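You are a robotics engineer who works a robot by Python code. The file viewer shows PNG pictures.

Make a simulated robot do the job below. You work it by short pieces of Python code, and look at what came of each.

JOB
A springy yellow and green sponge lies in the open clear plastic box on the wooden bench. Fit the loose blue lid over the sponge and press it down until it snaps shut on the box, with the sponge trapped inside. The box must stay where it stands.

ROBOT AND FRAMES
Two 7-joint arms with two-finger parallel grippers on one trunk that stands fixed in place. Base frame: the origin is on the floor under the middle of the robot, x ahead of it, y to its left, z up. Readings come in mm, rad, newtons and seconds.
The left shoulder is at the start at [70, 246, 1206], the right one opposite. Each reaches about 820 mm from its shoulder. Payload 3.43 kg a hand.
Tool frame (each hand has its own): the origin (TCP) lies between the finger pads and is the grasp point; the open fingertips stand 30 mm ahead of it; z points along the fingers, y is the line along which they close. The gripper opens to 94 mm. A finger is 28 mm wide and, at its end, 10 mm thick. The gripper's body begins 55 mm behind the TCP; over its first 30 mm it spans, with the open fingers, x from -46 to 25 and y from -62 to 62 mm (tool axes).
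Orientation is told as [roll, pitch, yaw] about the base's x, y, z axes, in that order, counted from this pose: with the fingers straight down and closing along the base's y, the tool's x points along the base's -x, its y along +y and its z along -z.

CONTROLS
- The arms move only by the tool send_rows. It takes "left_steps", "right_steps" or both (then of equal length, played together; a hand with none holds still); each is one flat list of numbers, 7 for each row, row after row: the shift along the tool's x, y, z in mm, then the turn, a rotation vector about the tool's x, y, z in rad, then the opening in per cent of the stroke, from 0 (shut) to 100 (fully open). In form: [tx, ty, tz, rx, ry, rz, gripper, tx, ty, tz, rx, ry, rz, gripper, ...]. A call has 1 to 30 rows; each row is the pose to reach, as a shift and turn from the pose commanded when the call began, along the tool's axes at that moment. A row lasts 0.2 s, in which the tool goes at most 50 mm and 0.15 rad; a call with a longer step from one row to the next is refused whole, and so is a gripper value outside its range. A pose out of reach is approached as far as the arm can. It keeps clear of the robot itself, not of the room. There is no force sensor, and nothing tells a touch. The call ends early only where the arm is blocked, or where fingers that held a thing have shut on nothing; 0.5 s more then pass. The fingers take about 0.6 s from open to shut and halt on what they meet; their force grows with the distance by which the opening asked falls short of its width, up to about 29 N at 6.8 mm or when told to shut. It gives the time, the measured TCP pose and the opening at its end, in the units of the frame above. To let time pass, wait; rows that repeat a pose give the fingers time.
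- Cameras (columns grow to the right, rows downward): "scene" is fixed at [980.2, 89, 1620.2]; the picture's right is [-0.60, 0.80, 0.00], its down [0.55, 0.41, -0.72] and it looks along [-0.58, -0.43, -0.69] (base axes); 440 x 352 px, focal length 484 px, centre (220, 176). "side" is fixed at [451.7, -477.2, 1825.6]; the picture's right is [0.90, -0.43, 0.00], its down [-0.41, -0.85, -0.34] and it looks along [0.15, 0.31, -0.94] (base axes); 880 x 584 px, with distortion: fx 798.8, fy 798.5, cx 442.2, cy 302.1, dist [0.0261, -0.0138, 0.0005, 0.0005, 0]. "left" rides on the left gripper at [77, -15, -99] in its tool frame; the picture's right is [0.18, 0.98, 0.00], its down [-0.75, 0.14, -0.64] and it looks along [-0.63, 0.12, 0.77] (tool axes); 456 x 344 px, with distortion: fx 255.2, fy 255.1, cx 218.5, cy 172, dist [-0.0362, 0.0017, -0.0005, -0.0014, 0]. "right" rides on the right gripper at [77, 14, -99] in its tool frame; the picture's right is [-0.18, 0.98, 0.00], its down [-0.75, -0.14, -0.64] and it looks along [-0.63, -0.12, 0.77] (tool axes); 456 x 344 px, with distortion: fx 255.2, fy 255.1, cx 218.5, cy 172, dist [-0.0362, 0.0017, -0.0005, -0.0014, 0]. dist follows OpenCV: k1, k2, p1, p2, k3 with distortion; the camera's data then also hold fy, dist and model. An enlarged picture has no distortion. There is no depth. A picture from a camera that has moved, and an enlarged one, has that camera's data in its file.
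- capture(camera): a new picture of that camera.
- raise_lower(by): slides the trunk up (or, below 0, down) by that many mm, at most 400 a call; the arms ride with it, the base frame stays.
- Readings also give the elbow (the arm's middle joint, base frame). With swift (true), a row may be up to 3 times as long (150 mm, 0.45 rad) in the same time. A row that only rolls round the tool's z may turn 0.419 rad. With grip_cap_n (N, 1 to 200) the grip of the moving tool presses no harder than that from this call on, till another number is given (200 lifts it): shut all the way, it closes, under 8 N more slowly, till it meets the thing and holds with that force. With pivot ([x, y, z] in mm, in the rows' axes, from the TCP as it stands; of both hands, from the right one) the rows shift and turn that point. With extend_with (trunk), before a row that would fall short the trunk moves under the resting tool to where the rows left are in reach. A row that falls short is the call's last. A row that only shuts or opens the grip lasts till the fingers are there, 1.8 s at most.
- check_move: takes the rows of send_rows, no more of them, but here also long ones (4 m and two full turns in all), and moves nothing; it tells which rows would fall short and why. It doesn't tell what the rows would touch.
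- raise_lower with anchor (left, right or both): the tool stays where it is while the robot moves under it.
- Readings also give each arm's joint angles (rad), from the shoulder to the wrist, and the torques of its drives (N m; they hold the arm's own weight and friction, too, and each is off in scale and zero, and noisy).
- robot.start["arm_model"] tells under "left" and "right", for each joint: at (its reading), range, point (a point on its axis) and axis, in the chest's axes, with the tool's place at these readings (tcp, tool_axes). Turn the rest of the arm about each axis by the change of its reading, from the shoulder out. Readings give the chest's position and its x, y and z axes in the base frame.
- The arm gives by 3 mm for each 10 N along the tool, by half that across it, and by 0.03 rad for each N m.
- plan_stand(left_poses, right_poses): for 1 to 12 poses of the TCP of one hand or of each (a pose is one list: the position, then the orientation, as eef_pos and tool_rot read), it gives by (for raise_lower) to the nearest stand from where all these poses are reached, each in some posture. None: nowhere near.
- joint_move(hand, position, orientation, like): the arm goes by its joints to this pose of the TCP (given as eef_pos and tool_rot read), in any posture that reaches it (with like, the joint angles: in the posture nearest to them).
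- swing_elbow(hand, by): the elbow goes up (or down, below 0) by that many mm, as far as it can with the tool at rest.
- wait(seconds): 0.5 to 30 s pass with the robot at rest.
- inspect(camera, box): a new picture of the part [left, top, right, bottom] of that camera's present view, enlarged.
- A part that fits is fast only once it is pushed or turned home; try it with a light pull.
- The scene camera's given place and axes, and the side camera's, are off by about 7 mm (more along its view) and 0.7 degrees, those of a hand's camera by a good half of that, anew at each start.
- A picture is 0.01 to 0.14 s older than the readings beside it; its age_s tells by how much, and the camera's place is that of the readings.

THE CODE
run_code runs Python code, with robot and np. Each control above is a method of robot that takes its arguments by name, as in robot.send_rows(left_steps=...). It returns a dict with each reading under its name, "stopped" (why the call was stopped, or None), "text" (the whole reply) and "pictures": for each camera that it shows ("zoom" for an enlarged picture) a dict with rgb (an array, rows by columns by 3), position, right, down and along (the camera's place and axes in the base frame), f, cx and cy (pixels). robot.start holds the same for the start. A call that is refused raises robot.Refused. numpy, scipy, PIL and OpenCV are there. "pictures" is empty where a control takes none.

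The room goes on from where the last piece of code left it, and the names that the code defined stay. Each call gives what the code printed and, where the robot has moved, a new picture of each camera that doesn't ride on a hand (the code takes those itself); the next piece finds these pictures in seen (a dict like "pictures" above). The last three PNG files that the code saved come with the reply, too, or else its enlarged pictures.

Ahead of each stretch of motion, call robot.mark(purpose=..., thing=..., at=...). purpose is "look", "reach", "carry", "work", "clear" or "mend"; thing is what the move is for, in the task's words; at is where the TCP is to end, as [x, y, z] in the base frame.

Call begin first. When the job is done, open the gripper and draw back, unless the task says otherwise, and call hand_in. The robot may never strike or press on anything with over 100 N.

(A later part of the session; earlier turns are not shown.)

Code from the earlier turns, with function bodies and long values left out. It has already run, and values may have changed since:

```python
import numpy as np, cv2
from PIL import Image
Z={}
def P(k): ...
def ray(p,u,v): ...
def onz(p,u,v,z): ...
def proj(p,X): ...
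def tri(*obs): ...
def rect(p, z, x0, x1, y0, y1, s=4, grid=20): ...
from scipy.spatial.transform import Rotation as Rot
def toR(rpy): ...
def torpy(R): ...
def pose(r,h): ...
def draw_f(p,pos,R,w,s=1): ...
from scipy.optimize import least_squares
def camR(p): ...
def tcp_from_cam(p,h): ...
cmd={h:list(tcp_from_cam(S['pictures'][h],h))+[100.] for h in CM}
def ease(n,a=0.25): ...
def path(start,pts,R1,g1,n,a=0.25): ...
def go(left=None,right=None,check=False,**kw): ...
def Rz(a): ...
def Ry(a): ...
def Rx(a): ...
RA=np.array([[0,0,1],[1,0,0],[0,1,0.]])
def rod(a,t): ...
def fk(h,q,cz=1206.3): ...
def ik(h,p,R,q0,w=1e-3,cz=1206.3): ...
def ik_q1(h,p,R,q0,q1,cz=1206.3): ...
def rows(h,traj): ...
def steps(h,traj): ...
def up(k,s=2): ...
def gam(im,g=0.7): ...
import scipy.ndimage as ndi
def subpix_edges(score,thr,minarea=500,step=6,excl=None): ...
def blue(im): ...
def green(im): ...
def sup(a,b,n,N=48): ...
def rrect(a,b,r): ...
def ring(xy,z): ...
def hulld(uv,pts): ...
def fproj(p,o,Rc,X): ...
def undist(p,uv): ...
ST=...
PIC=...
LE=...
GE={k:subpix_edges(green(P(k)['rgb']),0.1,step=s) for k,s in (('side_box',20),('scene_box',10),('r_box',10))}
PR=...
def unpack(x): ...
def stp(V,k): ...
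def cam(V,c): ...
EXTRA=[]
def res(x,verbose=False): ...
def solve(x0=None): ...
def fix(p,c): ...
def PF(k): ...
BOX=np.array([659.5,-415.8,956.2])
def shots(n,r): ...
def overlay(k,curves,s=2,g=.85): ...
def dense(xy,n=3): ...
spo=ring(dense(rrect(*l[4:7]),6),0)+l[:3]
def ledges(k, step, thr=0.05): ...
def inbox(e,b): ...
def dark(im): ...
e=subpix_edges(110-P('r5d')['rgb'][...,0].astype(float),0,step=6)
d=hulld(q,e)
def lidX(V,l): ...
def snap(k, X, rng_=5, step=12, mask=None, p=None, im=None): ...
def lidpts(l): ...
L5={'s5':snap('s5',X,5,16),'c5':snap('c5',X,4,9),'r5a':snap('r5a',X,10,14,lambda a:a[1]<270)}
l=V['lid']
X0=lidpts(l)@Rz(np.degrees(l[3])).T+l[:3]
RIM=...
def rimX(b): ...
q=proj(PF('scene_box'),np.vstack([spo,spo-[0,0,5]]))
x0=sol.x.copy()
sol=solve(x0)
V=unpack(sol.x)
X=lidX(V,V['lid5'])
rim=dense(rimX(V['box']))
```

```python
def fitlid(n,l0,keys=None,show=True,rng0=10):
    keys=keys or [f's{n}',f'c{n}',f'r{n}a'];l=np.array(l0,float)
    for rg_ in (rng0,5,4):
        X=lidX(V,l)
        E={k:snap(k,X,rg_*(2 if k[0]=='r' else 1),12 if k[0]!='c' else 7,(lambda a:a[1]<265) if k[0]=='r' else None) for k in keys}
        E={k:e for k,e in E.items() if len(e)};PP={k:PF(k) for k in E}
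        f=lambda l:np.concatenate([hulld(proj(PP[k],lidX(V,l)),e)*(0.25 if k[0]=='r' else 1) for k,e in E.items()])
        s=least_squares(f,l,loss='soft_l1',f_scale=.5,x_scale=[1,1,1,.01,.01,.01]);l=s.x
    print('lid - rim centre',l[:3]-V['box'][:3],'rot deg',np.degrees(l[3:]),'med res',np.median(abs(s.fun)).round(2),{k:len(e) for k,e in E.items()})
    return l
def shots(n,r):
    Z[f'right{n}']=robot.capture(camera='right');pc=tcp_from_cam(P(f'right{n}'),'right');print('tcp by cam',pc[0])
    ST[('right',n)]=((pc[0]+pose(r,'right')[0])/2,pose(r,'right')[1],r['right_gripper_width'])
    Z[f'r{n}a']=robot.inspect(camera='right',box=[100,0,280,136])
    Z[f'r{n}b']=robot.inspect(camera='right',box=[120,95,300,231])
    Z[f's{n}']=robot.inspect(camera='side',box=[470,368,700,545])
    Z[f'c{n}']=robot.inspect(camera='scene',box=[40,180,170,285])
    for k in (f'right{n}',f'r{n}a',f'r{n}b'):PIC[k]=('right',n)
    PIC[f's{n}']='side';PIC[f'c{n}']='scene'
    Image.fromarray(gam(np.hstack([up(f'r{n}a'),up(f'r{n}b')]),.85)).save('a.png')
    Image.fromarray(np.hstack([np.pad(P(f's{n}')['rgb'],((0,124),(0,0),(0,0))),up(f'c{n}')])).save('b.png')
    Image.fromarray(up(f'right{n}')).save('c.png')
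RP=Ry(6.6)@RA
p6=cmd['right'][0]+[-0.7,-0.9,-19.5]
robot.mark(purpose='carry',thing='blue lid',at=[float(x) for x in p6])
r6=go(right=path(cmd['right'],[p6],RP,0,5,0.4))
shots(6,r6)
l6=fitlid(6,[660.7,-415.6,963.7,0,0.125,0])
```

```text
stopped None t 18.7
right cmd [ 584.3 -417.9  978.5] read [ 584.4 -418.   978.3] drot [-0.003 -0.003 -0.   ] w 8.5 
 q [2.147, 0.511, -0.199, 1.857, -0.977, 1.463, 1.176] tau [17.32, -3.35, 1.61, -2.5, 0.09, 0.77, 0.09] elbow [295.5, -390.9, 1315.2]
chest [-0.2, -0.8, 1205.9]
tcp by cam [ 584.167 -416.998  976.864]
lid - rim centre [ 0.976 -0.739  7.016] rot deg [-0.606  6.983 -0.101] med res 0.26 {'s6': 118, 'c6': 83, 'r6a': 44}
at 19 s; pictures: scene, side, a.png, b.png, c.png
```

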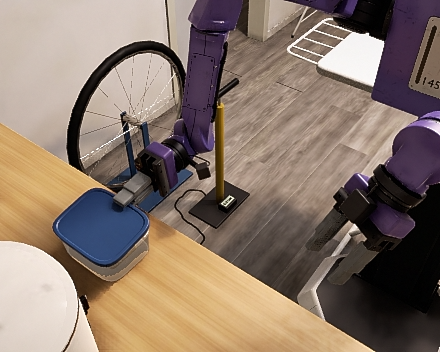

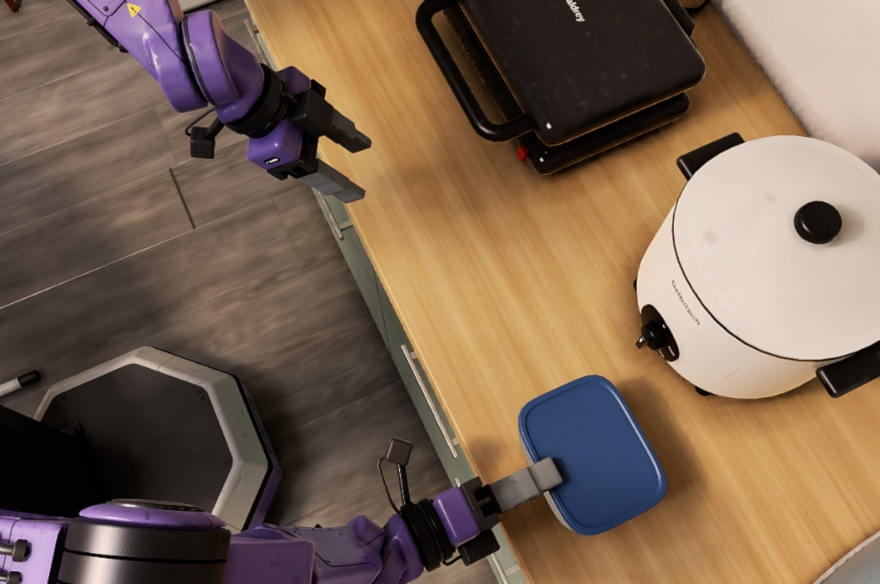

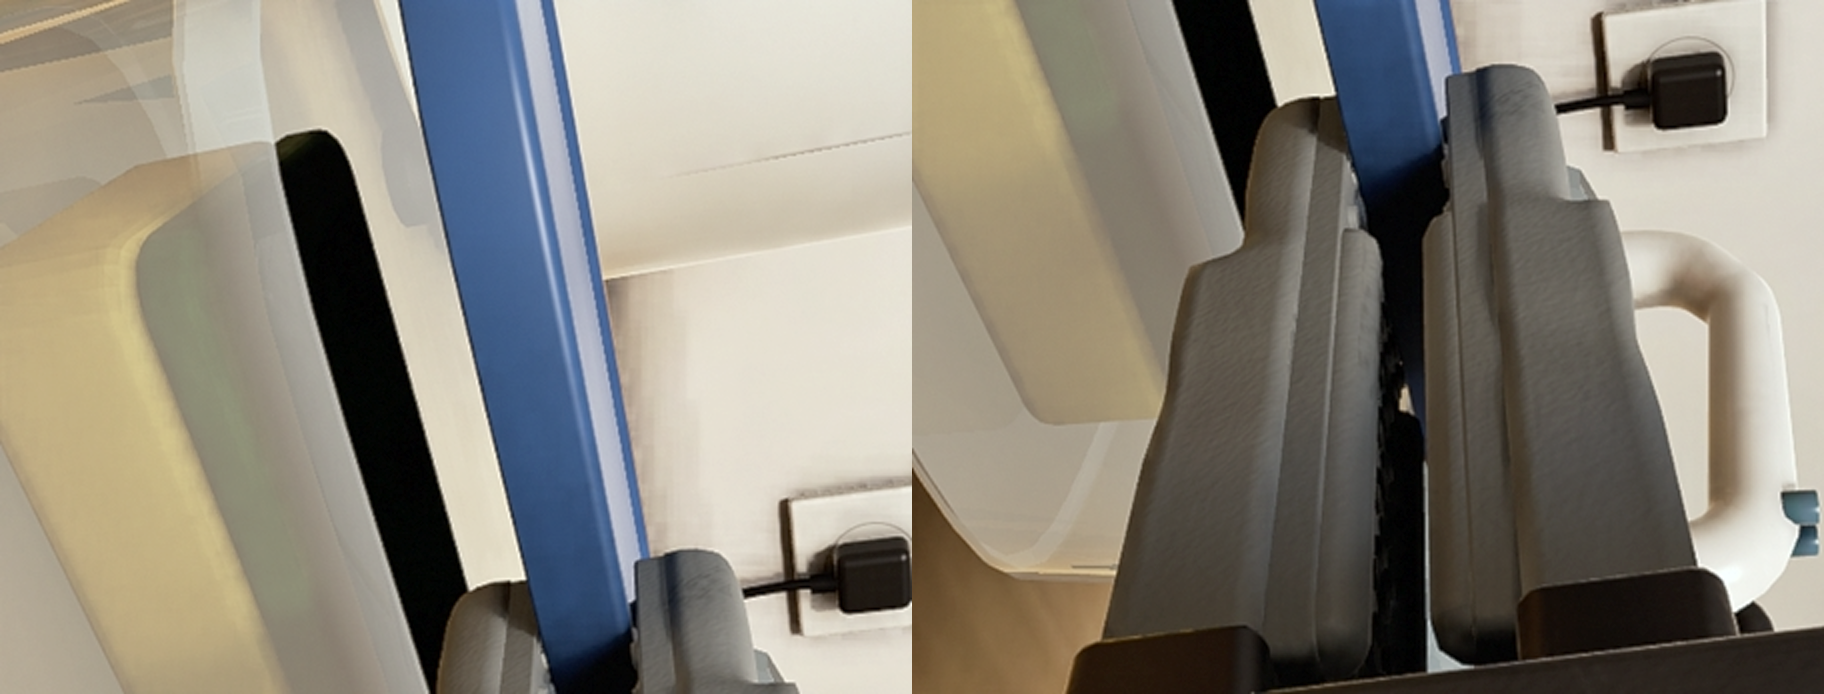

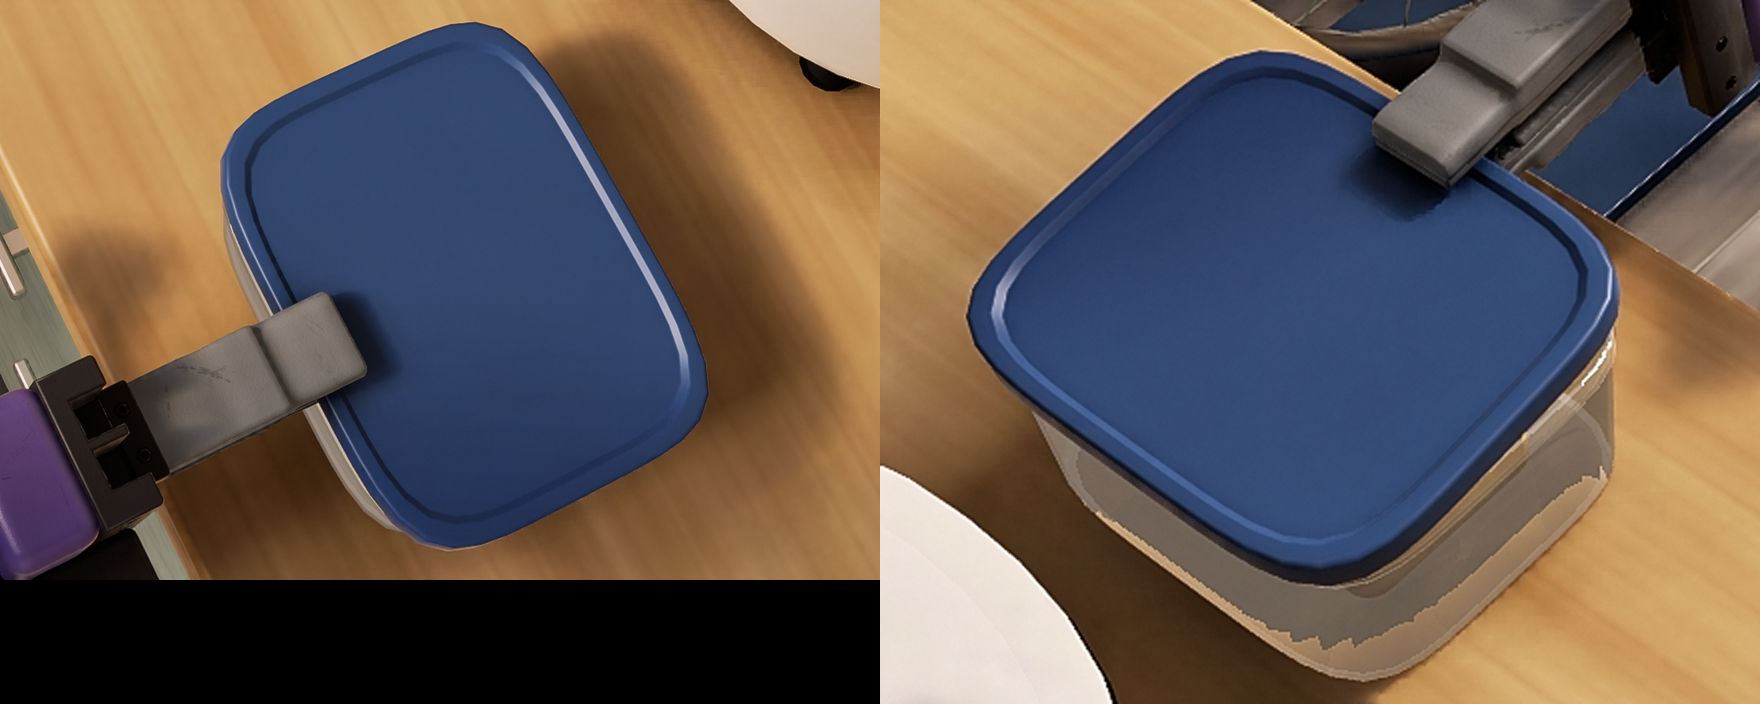

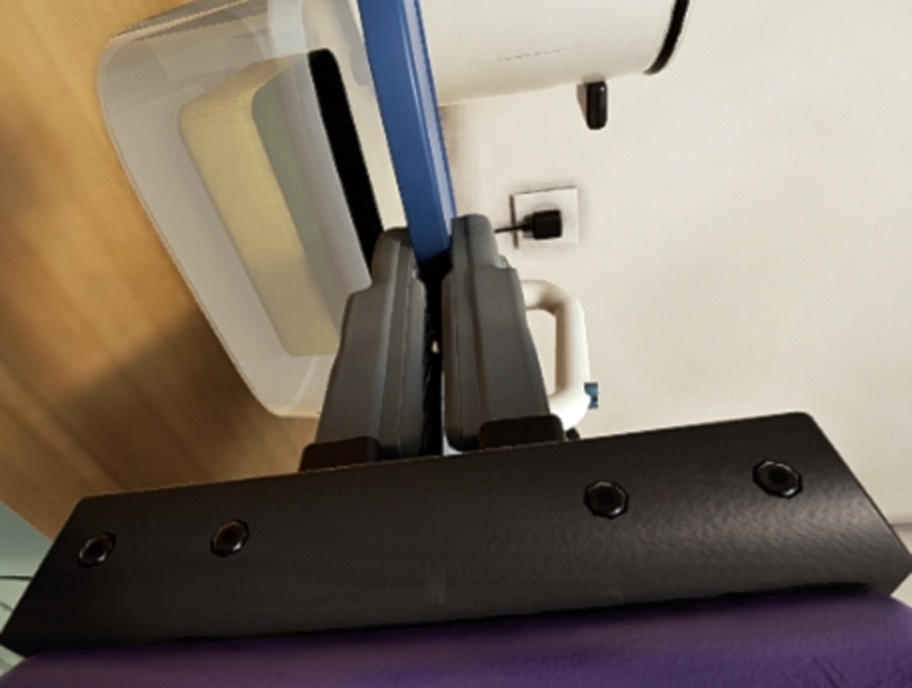

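```python
p7=p6+[0,0.6,0.3]
robot.mark(purpose='clear',thing='blue lid',at=[float(x) for x in p7])
r7=go(right=[(p7,RP,15)])
shots(7,r7)
l7=fitlid(7,l6-[0,0,2,0,0,0])
```

```text
stopped None t 19.6
right cmd [ 584.3 -417.3  978.8] read [ 584.6 -416.3  977.9] drot [-0.001  0.005  0.002] w 14.5 
 q [2.154, 0.508, -0.201, 1.862, -0.97, 1.447, 1.183] tau [17.46, -3.77, 1.45, -2.53, 0.02, 0.8, 0.04] elbow [296.8, -389.8, 1321.1]
chest [-0.1, -0.8, 1205.9]
tcp by cam [ 584.54  -415.833  977.808]
lid - rim centre [ 1.939 -0.277  3.358] rot deg [-0.575  8.057 -0.569] med res 0.26 {'s7': 120, 'c7': 86, 'r7a': 44}
at 20 s; pictures: scene, side, a.png, b.png, c.png
```

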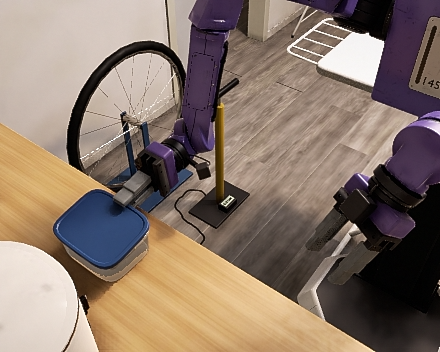

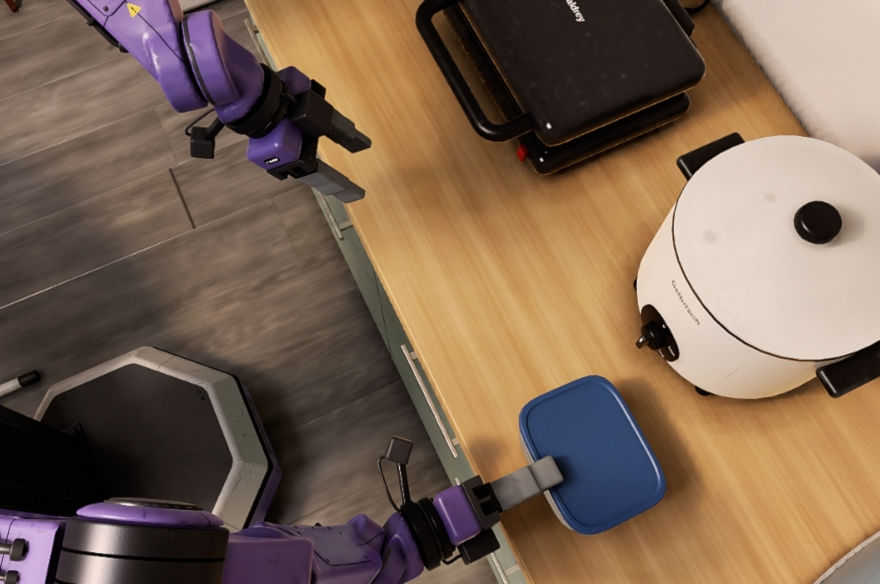

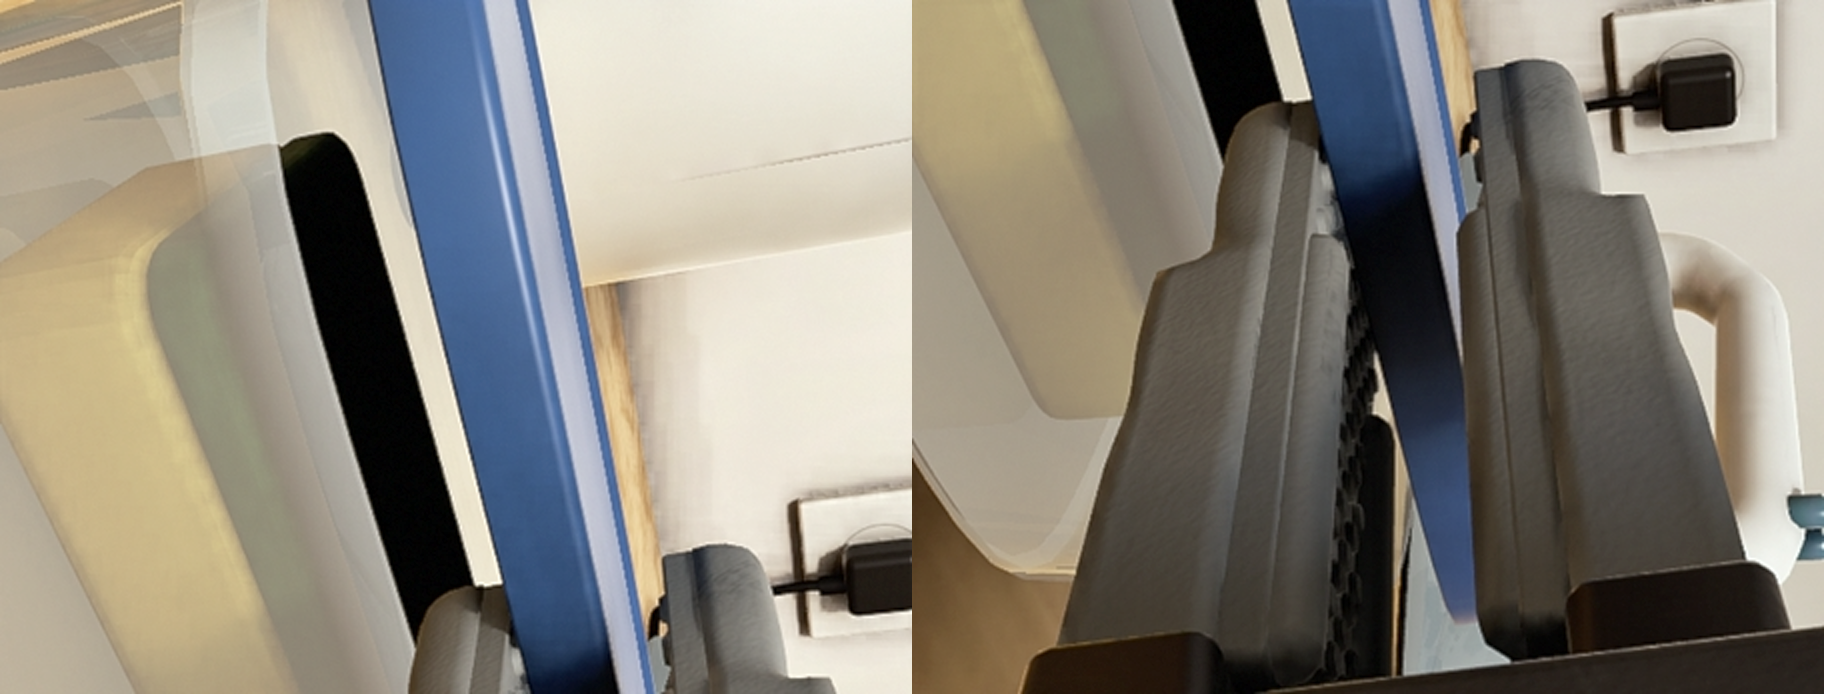

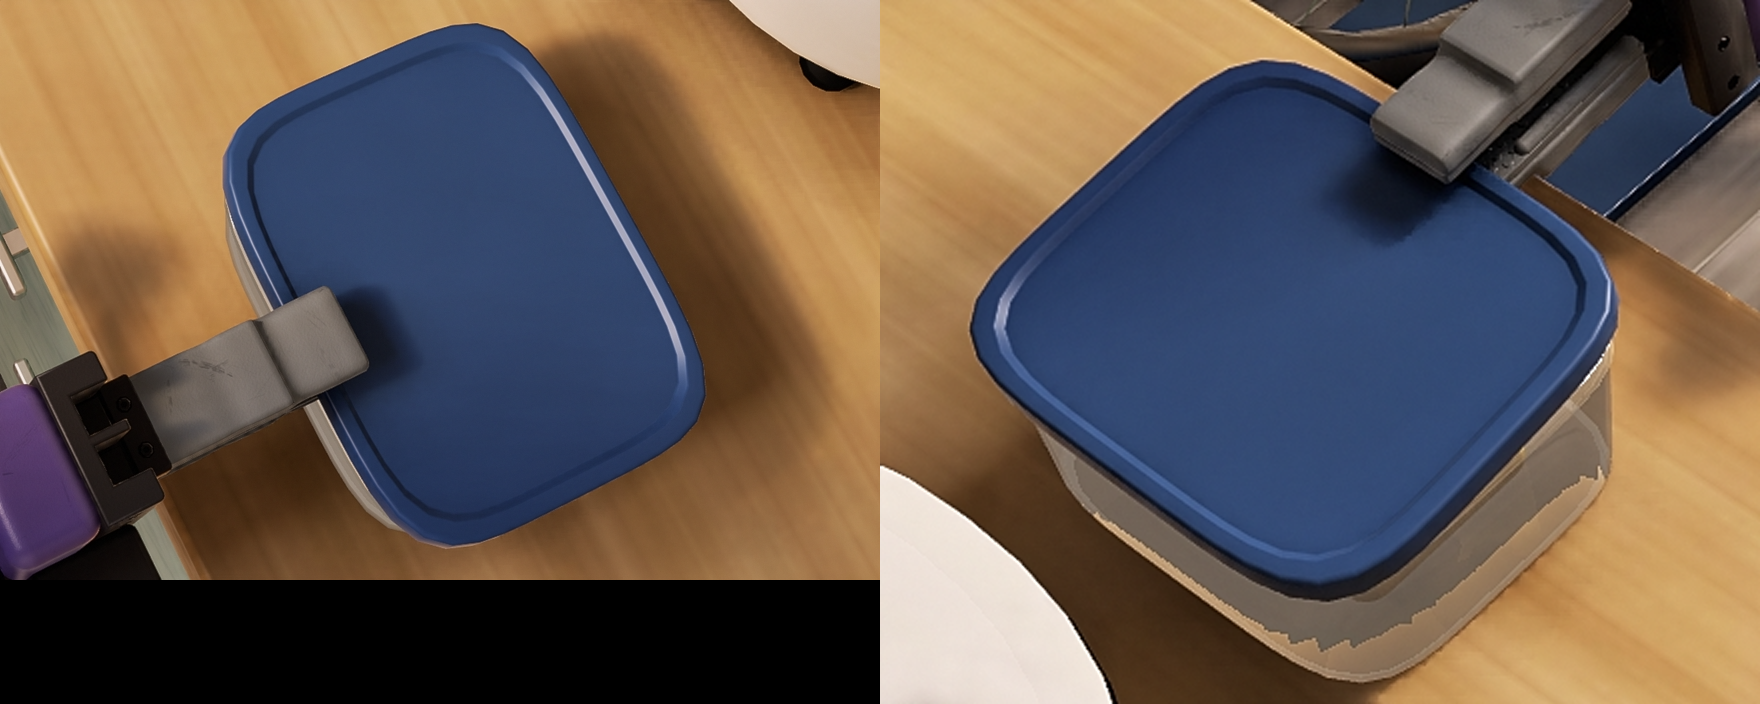

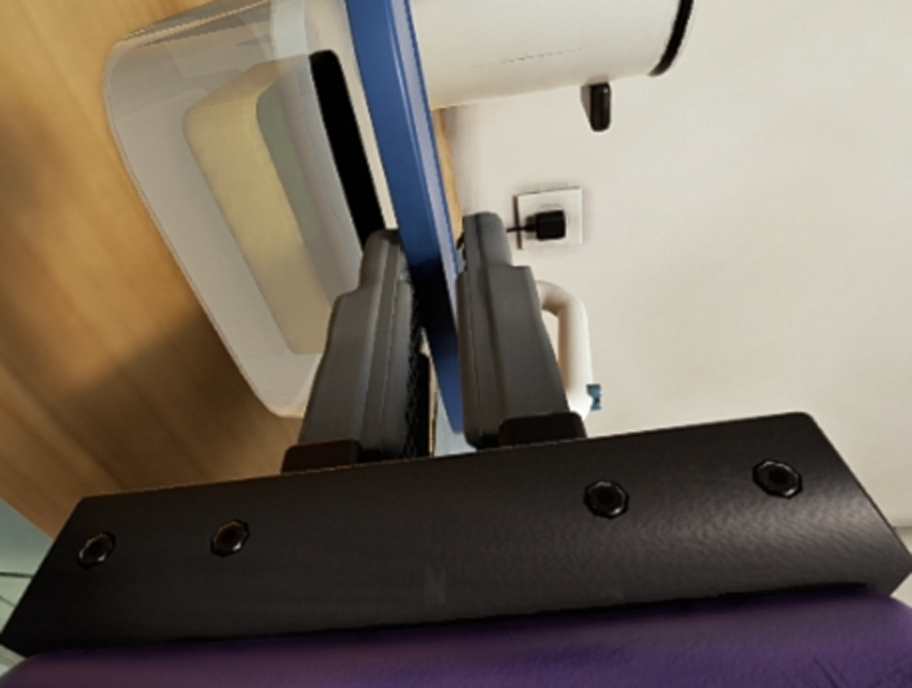

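```python
p8=p7-26*RP[:,2]+[0,0,0.8]
robot.mark(purpose='clear',thing='blue lid',at=[float(x) for x in p8])
r8=go(right=path(cmd['right'],[p8],RP,15,7,0.3))
shots(8,r8)
l8=fitlid(8,np.r_[V['box'][:3]-[0,0,3],0,0,0])
```

```text
stopped None t 21.4
right cmd [ 558.472 -417.3    982.588] read [ 558.7 -417.5  982. ] drot [-0.001  0.005  0.002] w 14.5 
 q [2.203, 0.524, -0.251, 1.957, -1.025, 1.518, 1.14] tau [17.27, -3.59, 1.01, -1.83, -0.05, 0.96, -0.04] elbow [284.5, -399.2, 1327.8]
chest [-0.1, -0.7, 1205.9]
tcp by cam [ 558.227 -417.62   981.119]
lid - rim centre [ 1.064  0.163 -3.439] rot deg [-0.476 -0.128 -0.251] med res 0.25 {'s8': 122, 'c8': 100, 'r8a': 43}
at 21 s; pictures: scene, side, a.png, b.png, c.png
```

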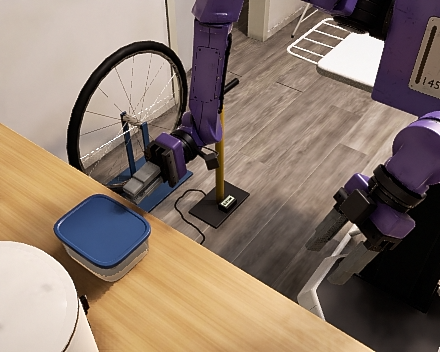

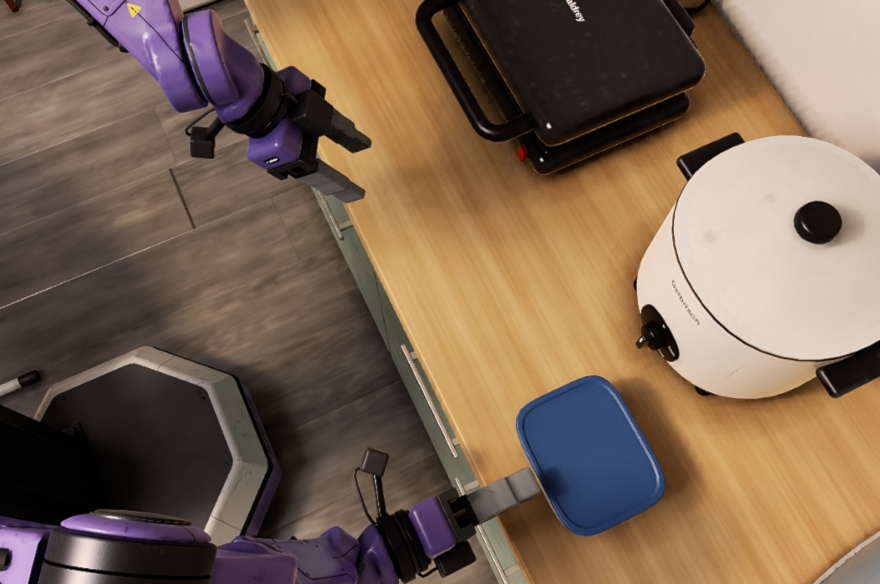

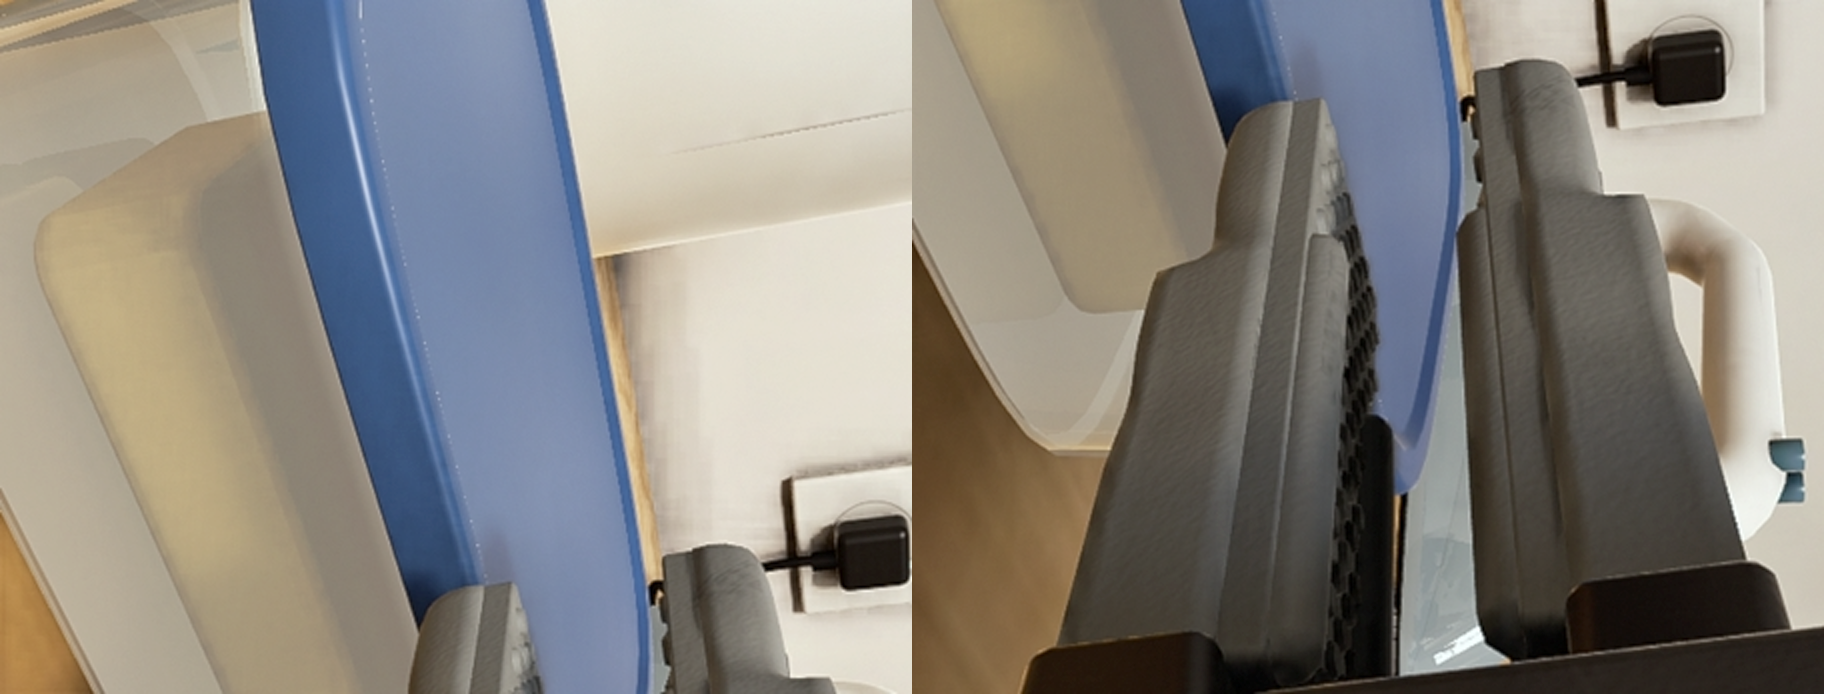

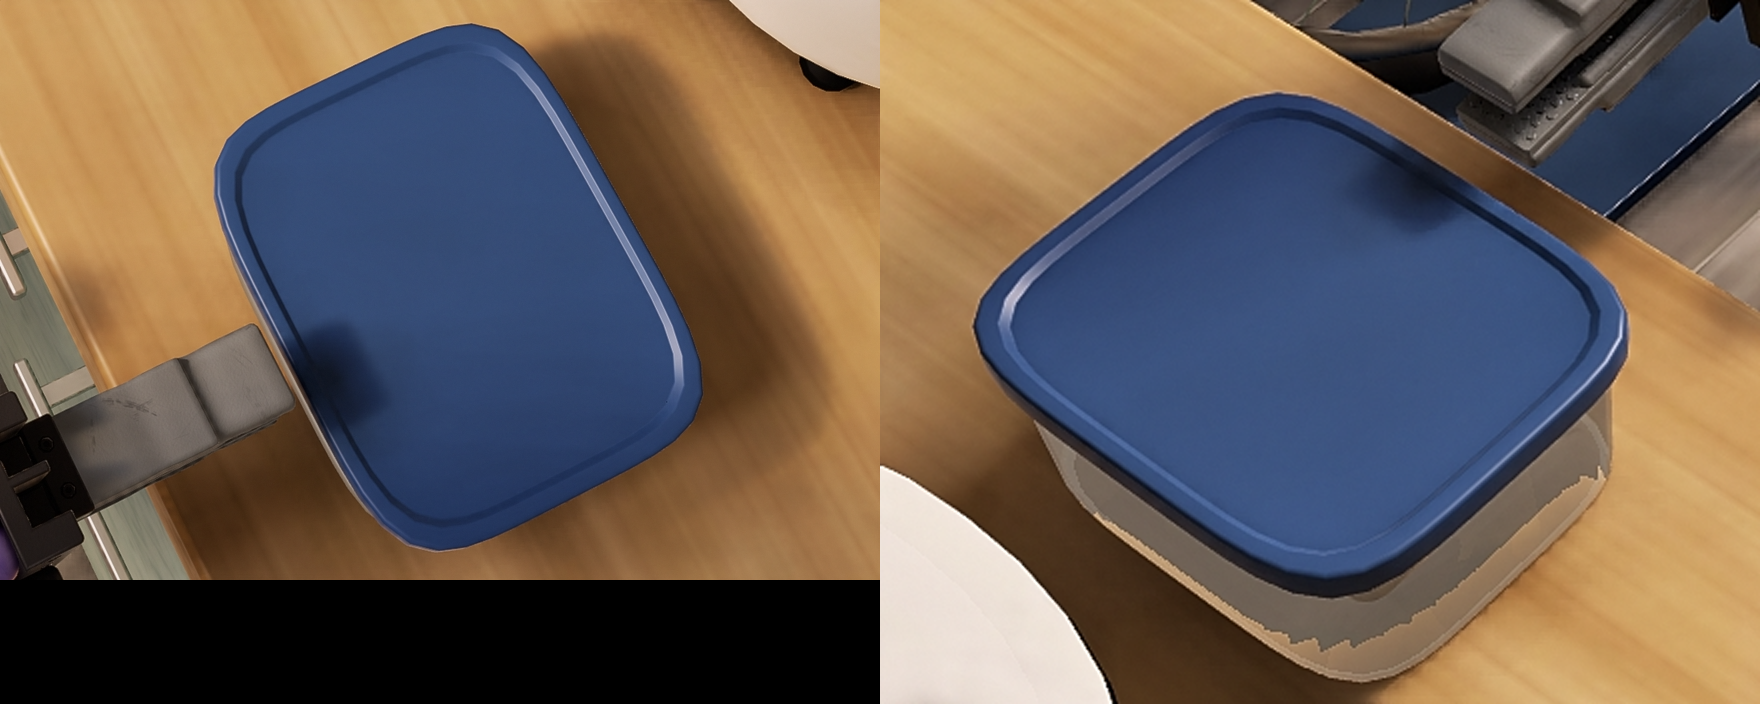

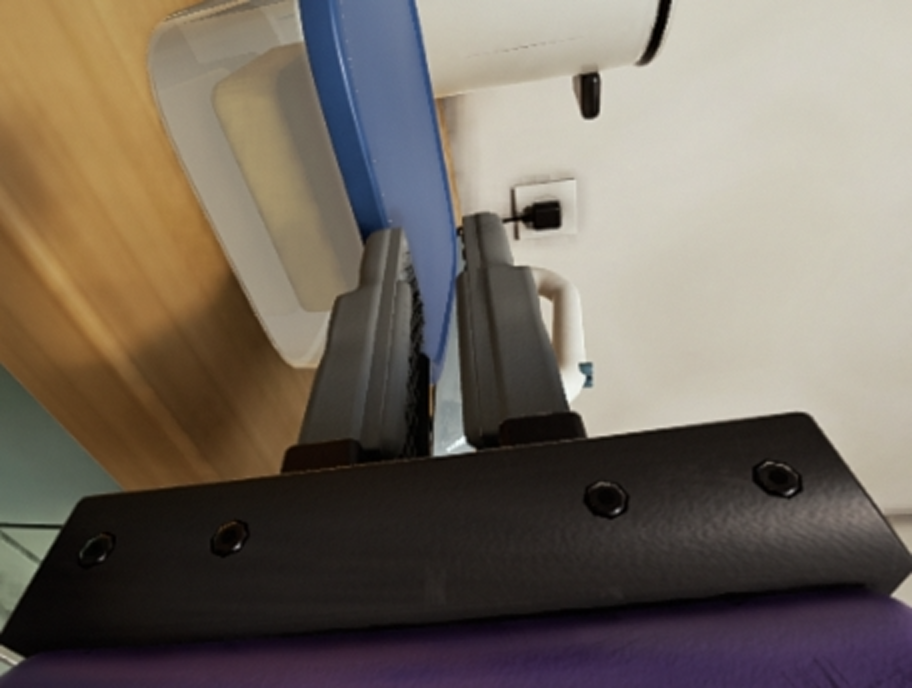

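```python
RD=Ry(78)@RA
p9=np.array([662.3,-416.3,999.])
T9=path(cmd['right'],[p8+[15,0,50],p9+[-10,0,45],p9],RD,0,13,0.25)
T9=[(p,R,0) for p,R,g in T9]
print(steps('right',T9).max(0));print(np.array([p+R@[0,-11,30] for p,R,g in T9]))
c=go(right=T9+[(p9+[2,0,-28],RD,0)],check=True)
if 'every row' in c['text']:
    robot.mark(purpose='reach',thing='blue lid',at=[float(x) for x in p9])
    r9=go(right=T9)
    shots(9,r9)
    l9=fitlid(9,l8,keys=['s9','c9'],rng0=5);fitlid(8,l8,keys=['s8','c8'],rng0=5)
```

```text
[14.883  0.128]
[[ 587.482 -417.299  970.004]
 [ 589.371 -417.288  975.038]
 [ 593.926 -417.245  982.356]
 [ 601.843 -417.151  989.773]
 [ 611.436 -417.023  994.924]
 [ 621.833 -416.876  997.657]
 [ 632.228 -416.723  997.896]
 [ 641.823 -416.576  995.555]
 [ 649.82  -416.449  990.543]
 [ 655.385 -416.355  982.849]
 [ 657.597 -416.311  974.939]
 [ 657.876 -416.301  969.361]
 [ 657.778 -416.3    967.369]]
every row is in reach
stopped None t 24.3
right cmd [ 662.3 -416.3  999. ] read [ 661.1 -414.1  998. ] drot [0.003 0.001 0.002] w 0.3 
 q [2.03, 0.588, 0.454, 0.995, -0.417, -1.136, 1.881] tau [23.31, -3.15, 4.6, -4.1, -0.06, 0.23, 0.05] elbow [305.2, -394.9, 1289.8]
chest [-0.2, -0.1, 1205.2]
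tcp by cam [ 659.939 -414.759  996.46 ]
lid - rim centre [ 1.056  0.156 -3.38 ] rot deg [-0.377  0.148 -0.268] med res 0.23 {'s9': 66, 'c9': 89}
lid - rim centre [ 1.073  0.171 -3.322] rot deg [-0.414  0.035 -0.248] med res 0.24 {'s8': 121, 'c8': 100}
at 24 s; pictures: scene, side, a.png, b.png, c.png
```

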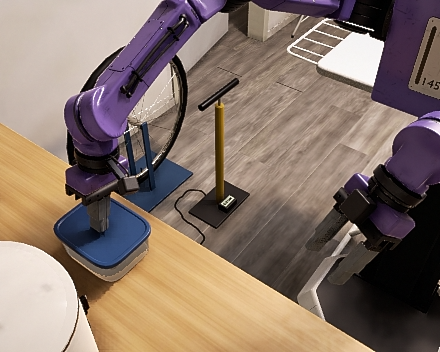

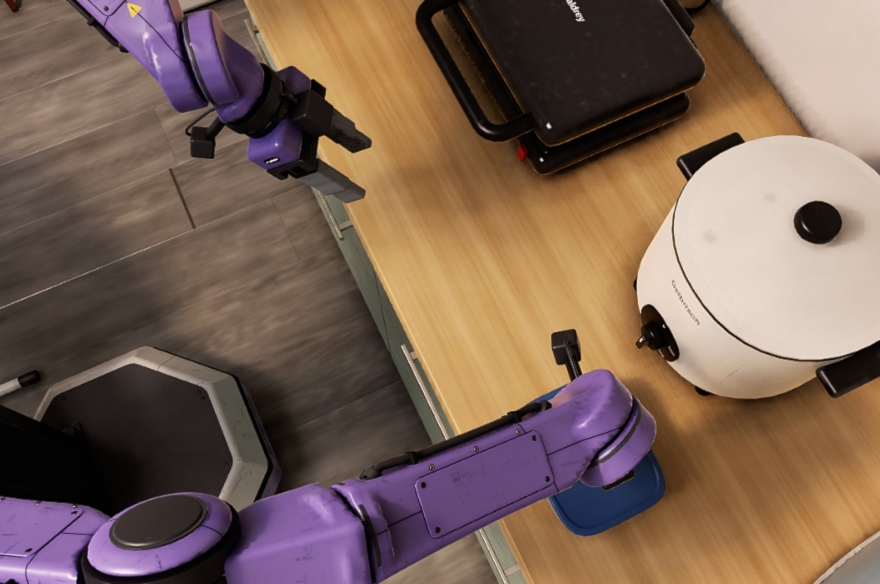

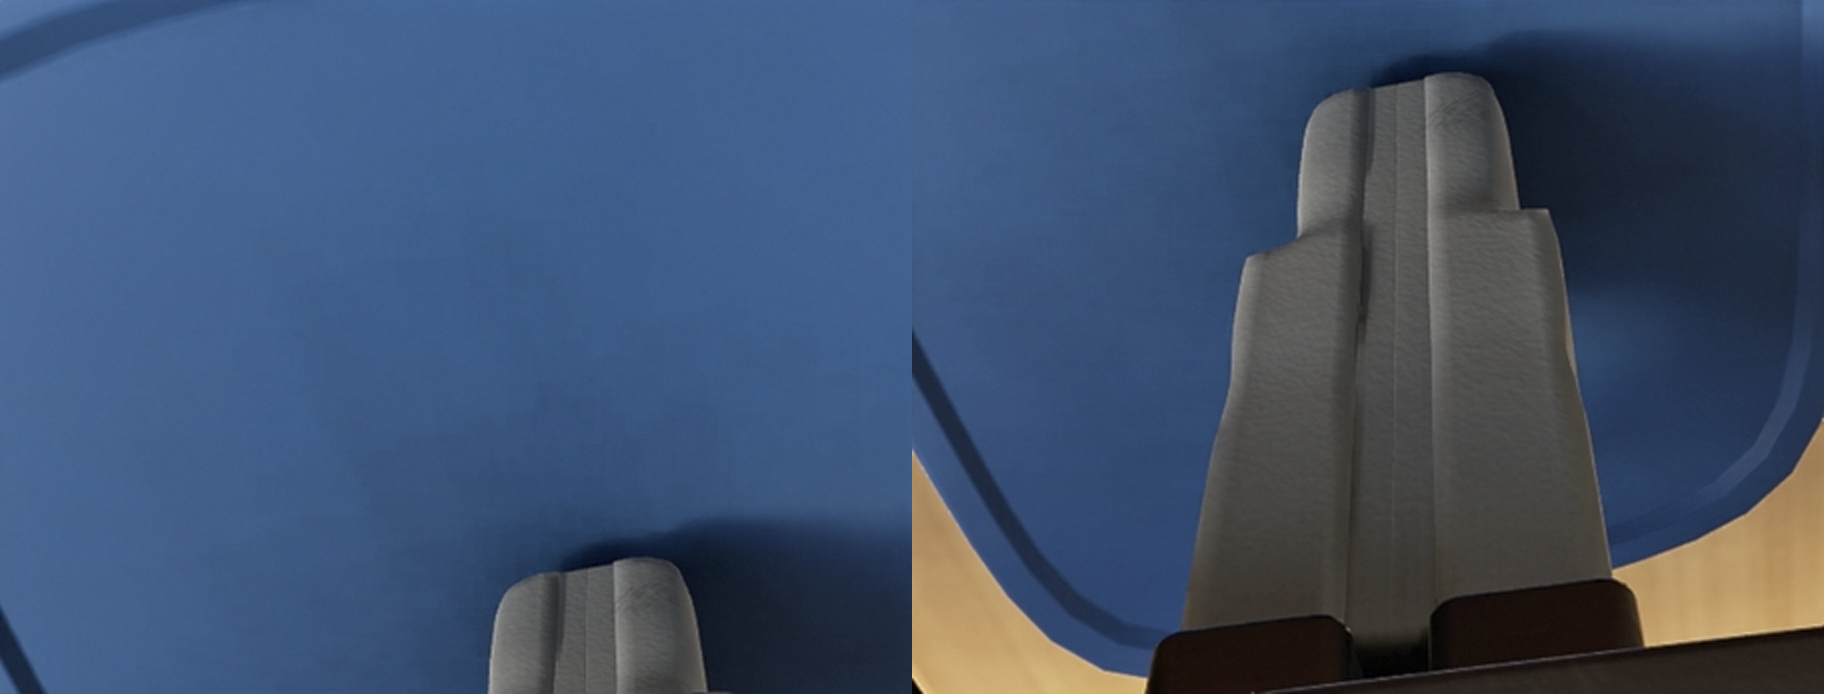

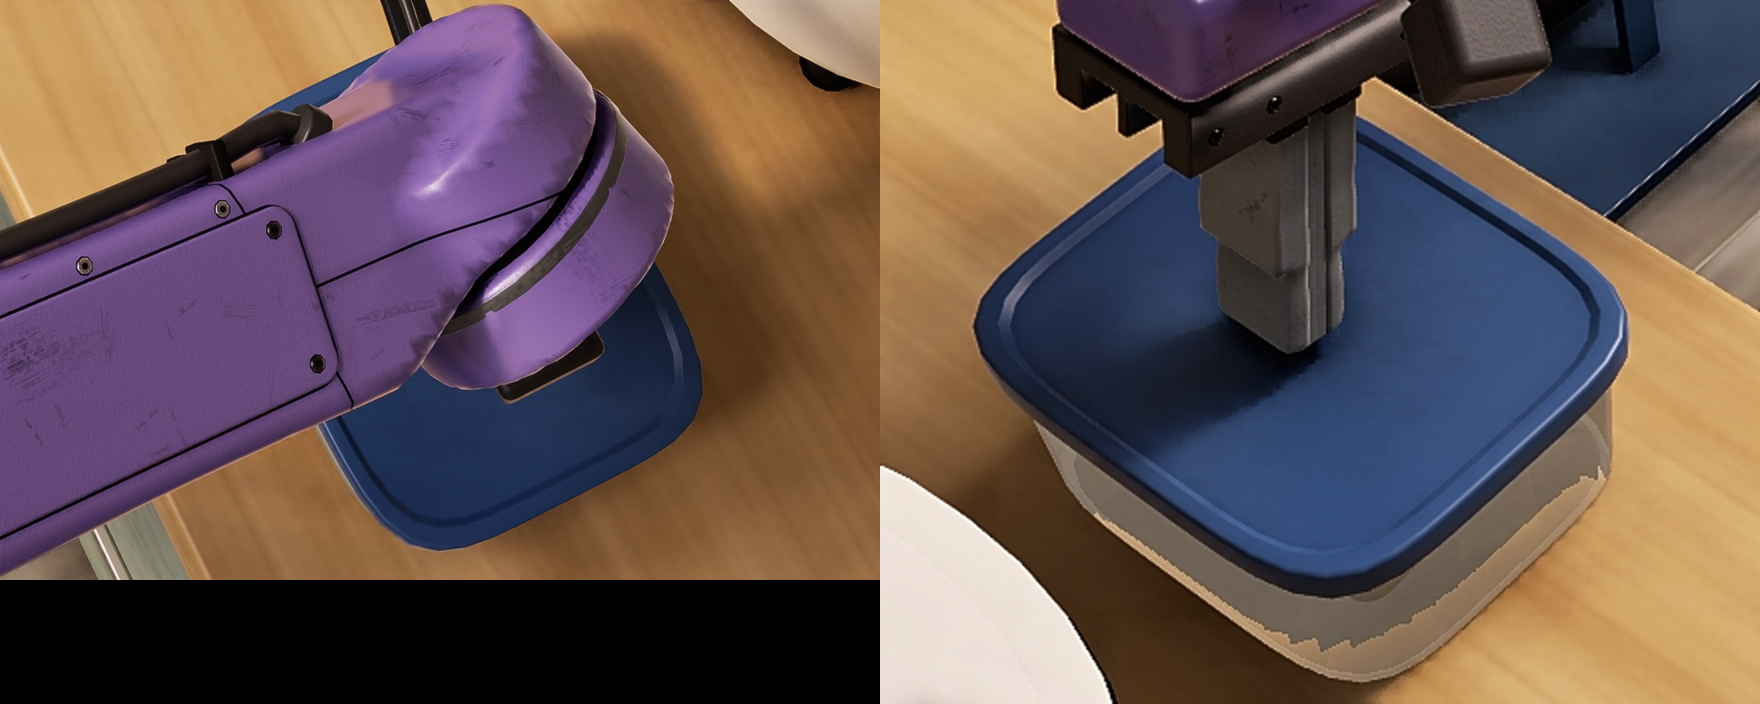

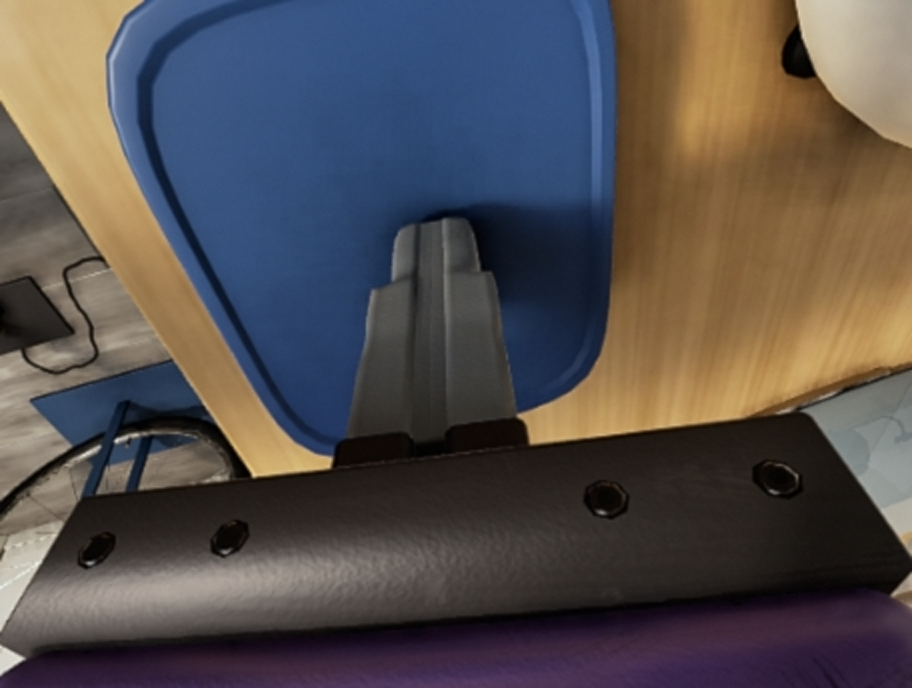

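```python
def force(r,rref):
    q=np.array(r['right_joint angles']);J=[]
    p0,R,_=fk('right',q);t0=p0+30*R[:,2]
    for i in range(7):
        d=q.copy();d[i]+=1e-4;p,R,_=fk('right',d);J.append((p+30*R[:,2]-t0)/1e-4/1000)
    dt=np.array(r['right_joint torques'])-np.array(rref['right_joint torques'])
    return np.linalg.lstsq(np.array(J),dt,rcond=None)[0]
p10=p9+[1.8,-0.5,-17]
robot.mark(purpose='work',thing='blue lid',at=[float(x) for x in p10])
r10=go(right=path(cmd['right'],[p10],RD,0,7,0.3))
print('force',force(r10,r9))
shots(10,r10)
l10=fitlid(10,l8,keys=['s10','c10'],rng0=6)
```

```text
stopped None t 25.9
right cmd [ 664.1 -416.8  982. ] read [ 662.  -416.6  991.1] drot [-0.001 -0.007  0.001] w 0.3 
 q [2.0, 0.579, 0.456, 0.965, -0.412, -1.121, 1.864] tau [11.64, -3.14, 2.5, -1.12, 0.3, 0.14, 0.02] elbow [310.1, -394.6, 1284.5]
chest [-3.5, 1.5, 1205.0]
force [ 10.554  -0.29  -22.854]
tcp by cam [ 662.321 -415.273  992.331]
lid - rim centre [ 1.735 -0.012 -3.719] rot deg [-0.464  0.193 -0.299] med res 0.22 {'s10': 69, 'c10': 91}
at 26 s; pictures: scene, side, a.png, b.png, c.png
```

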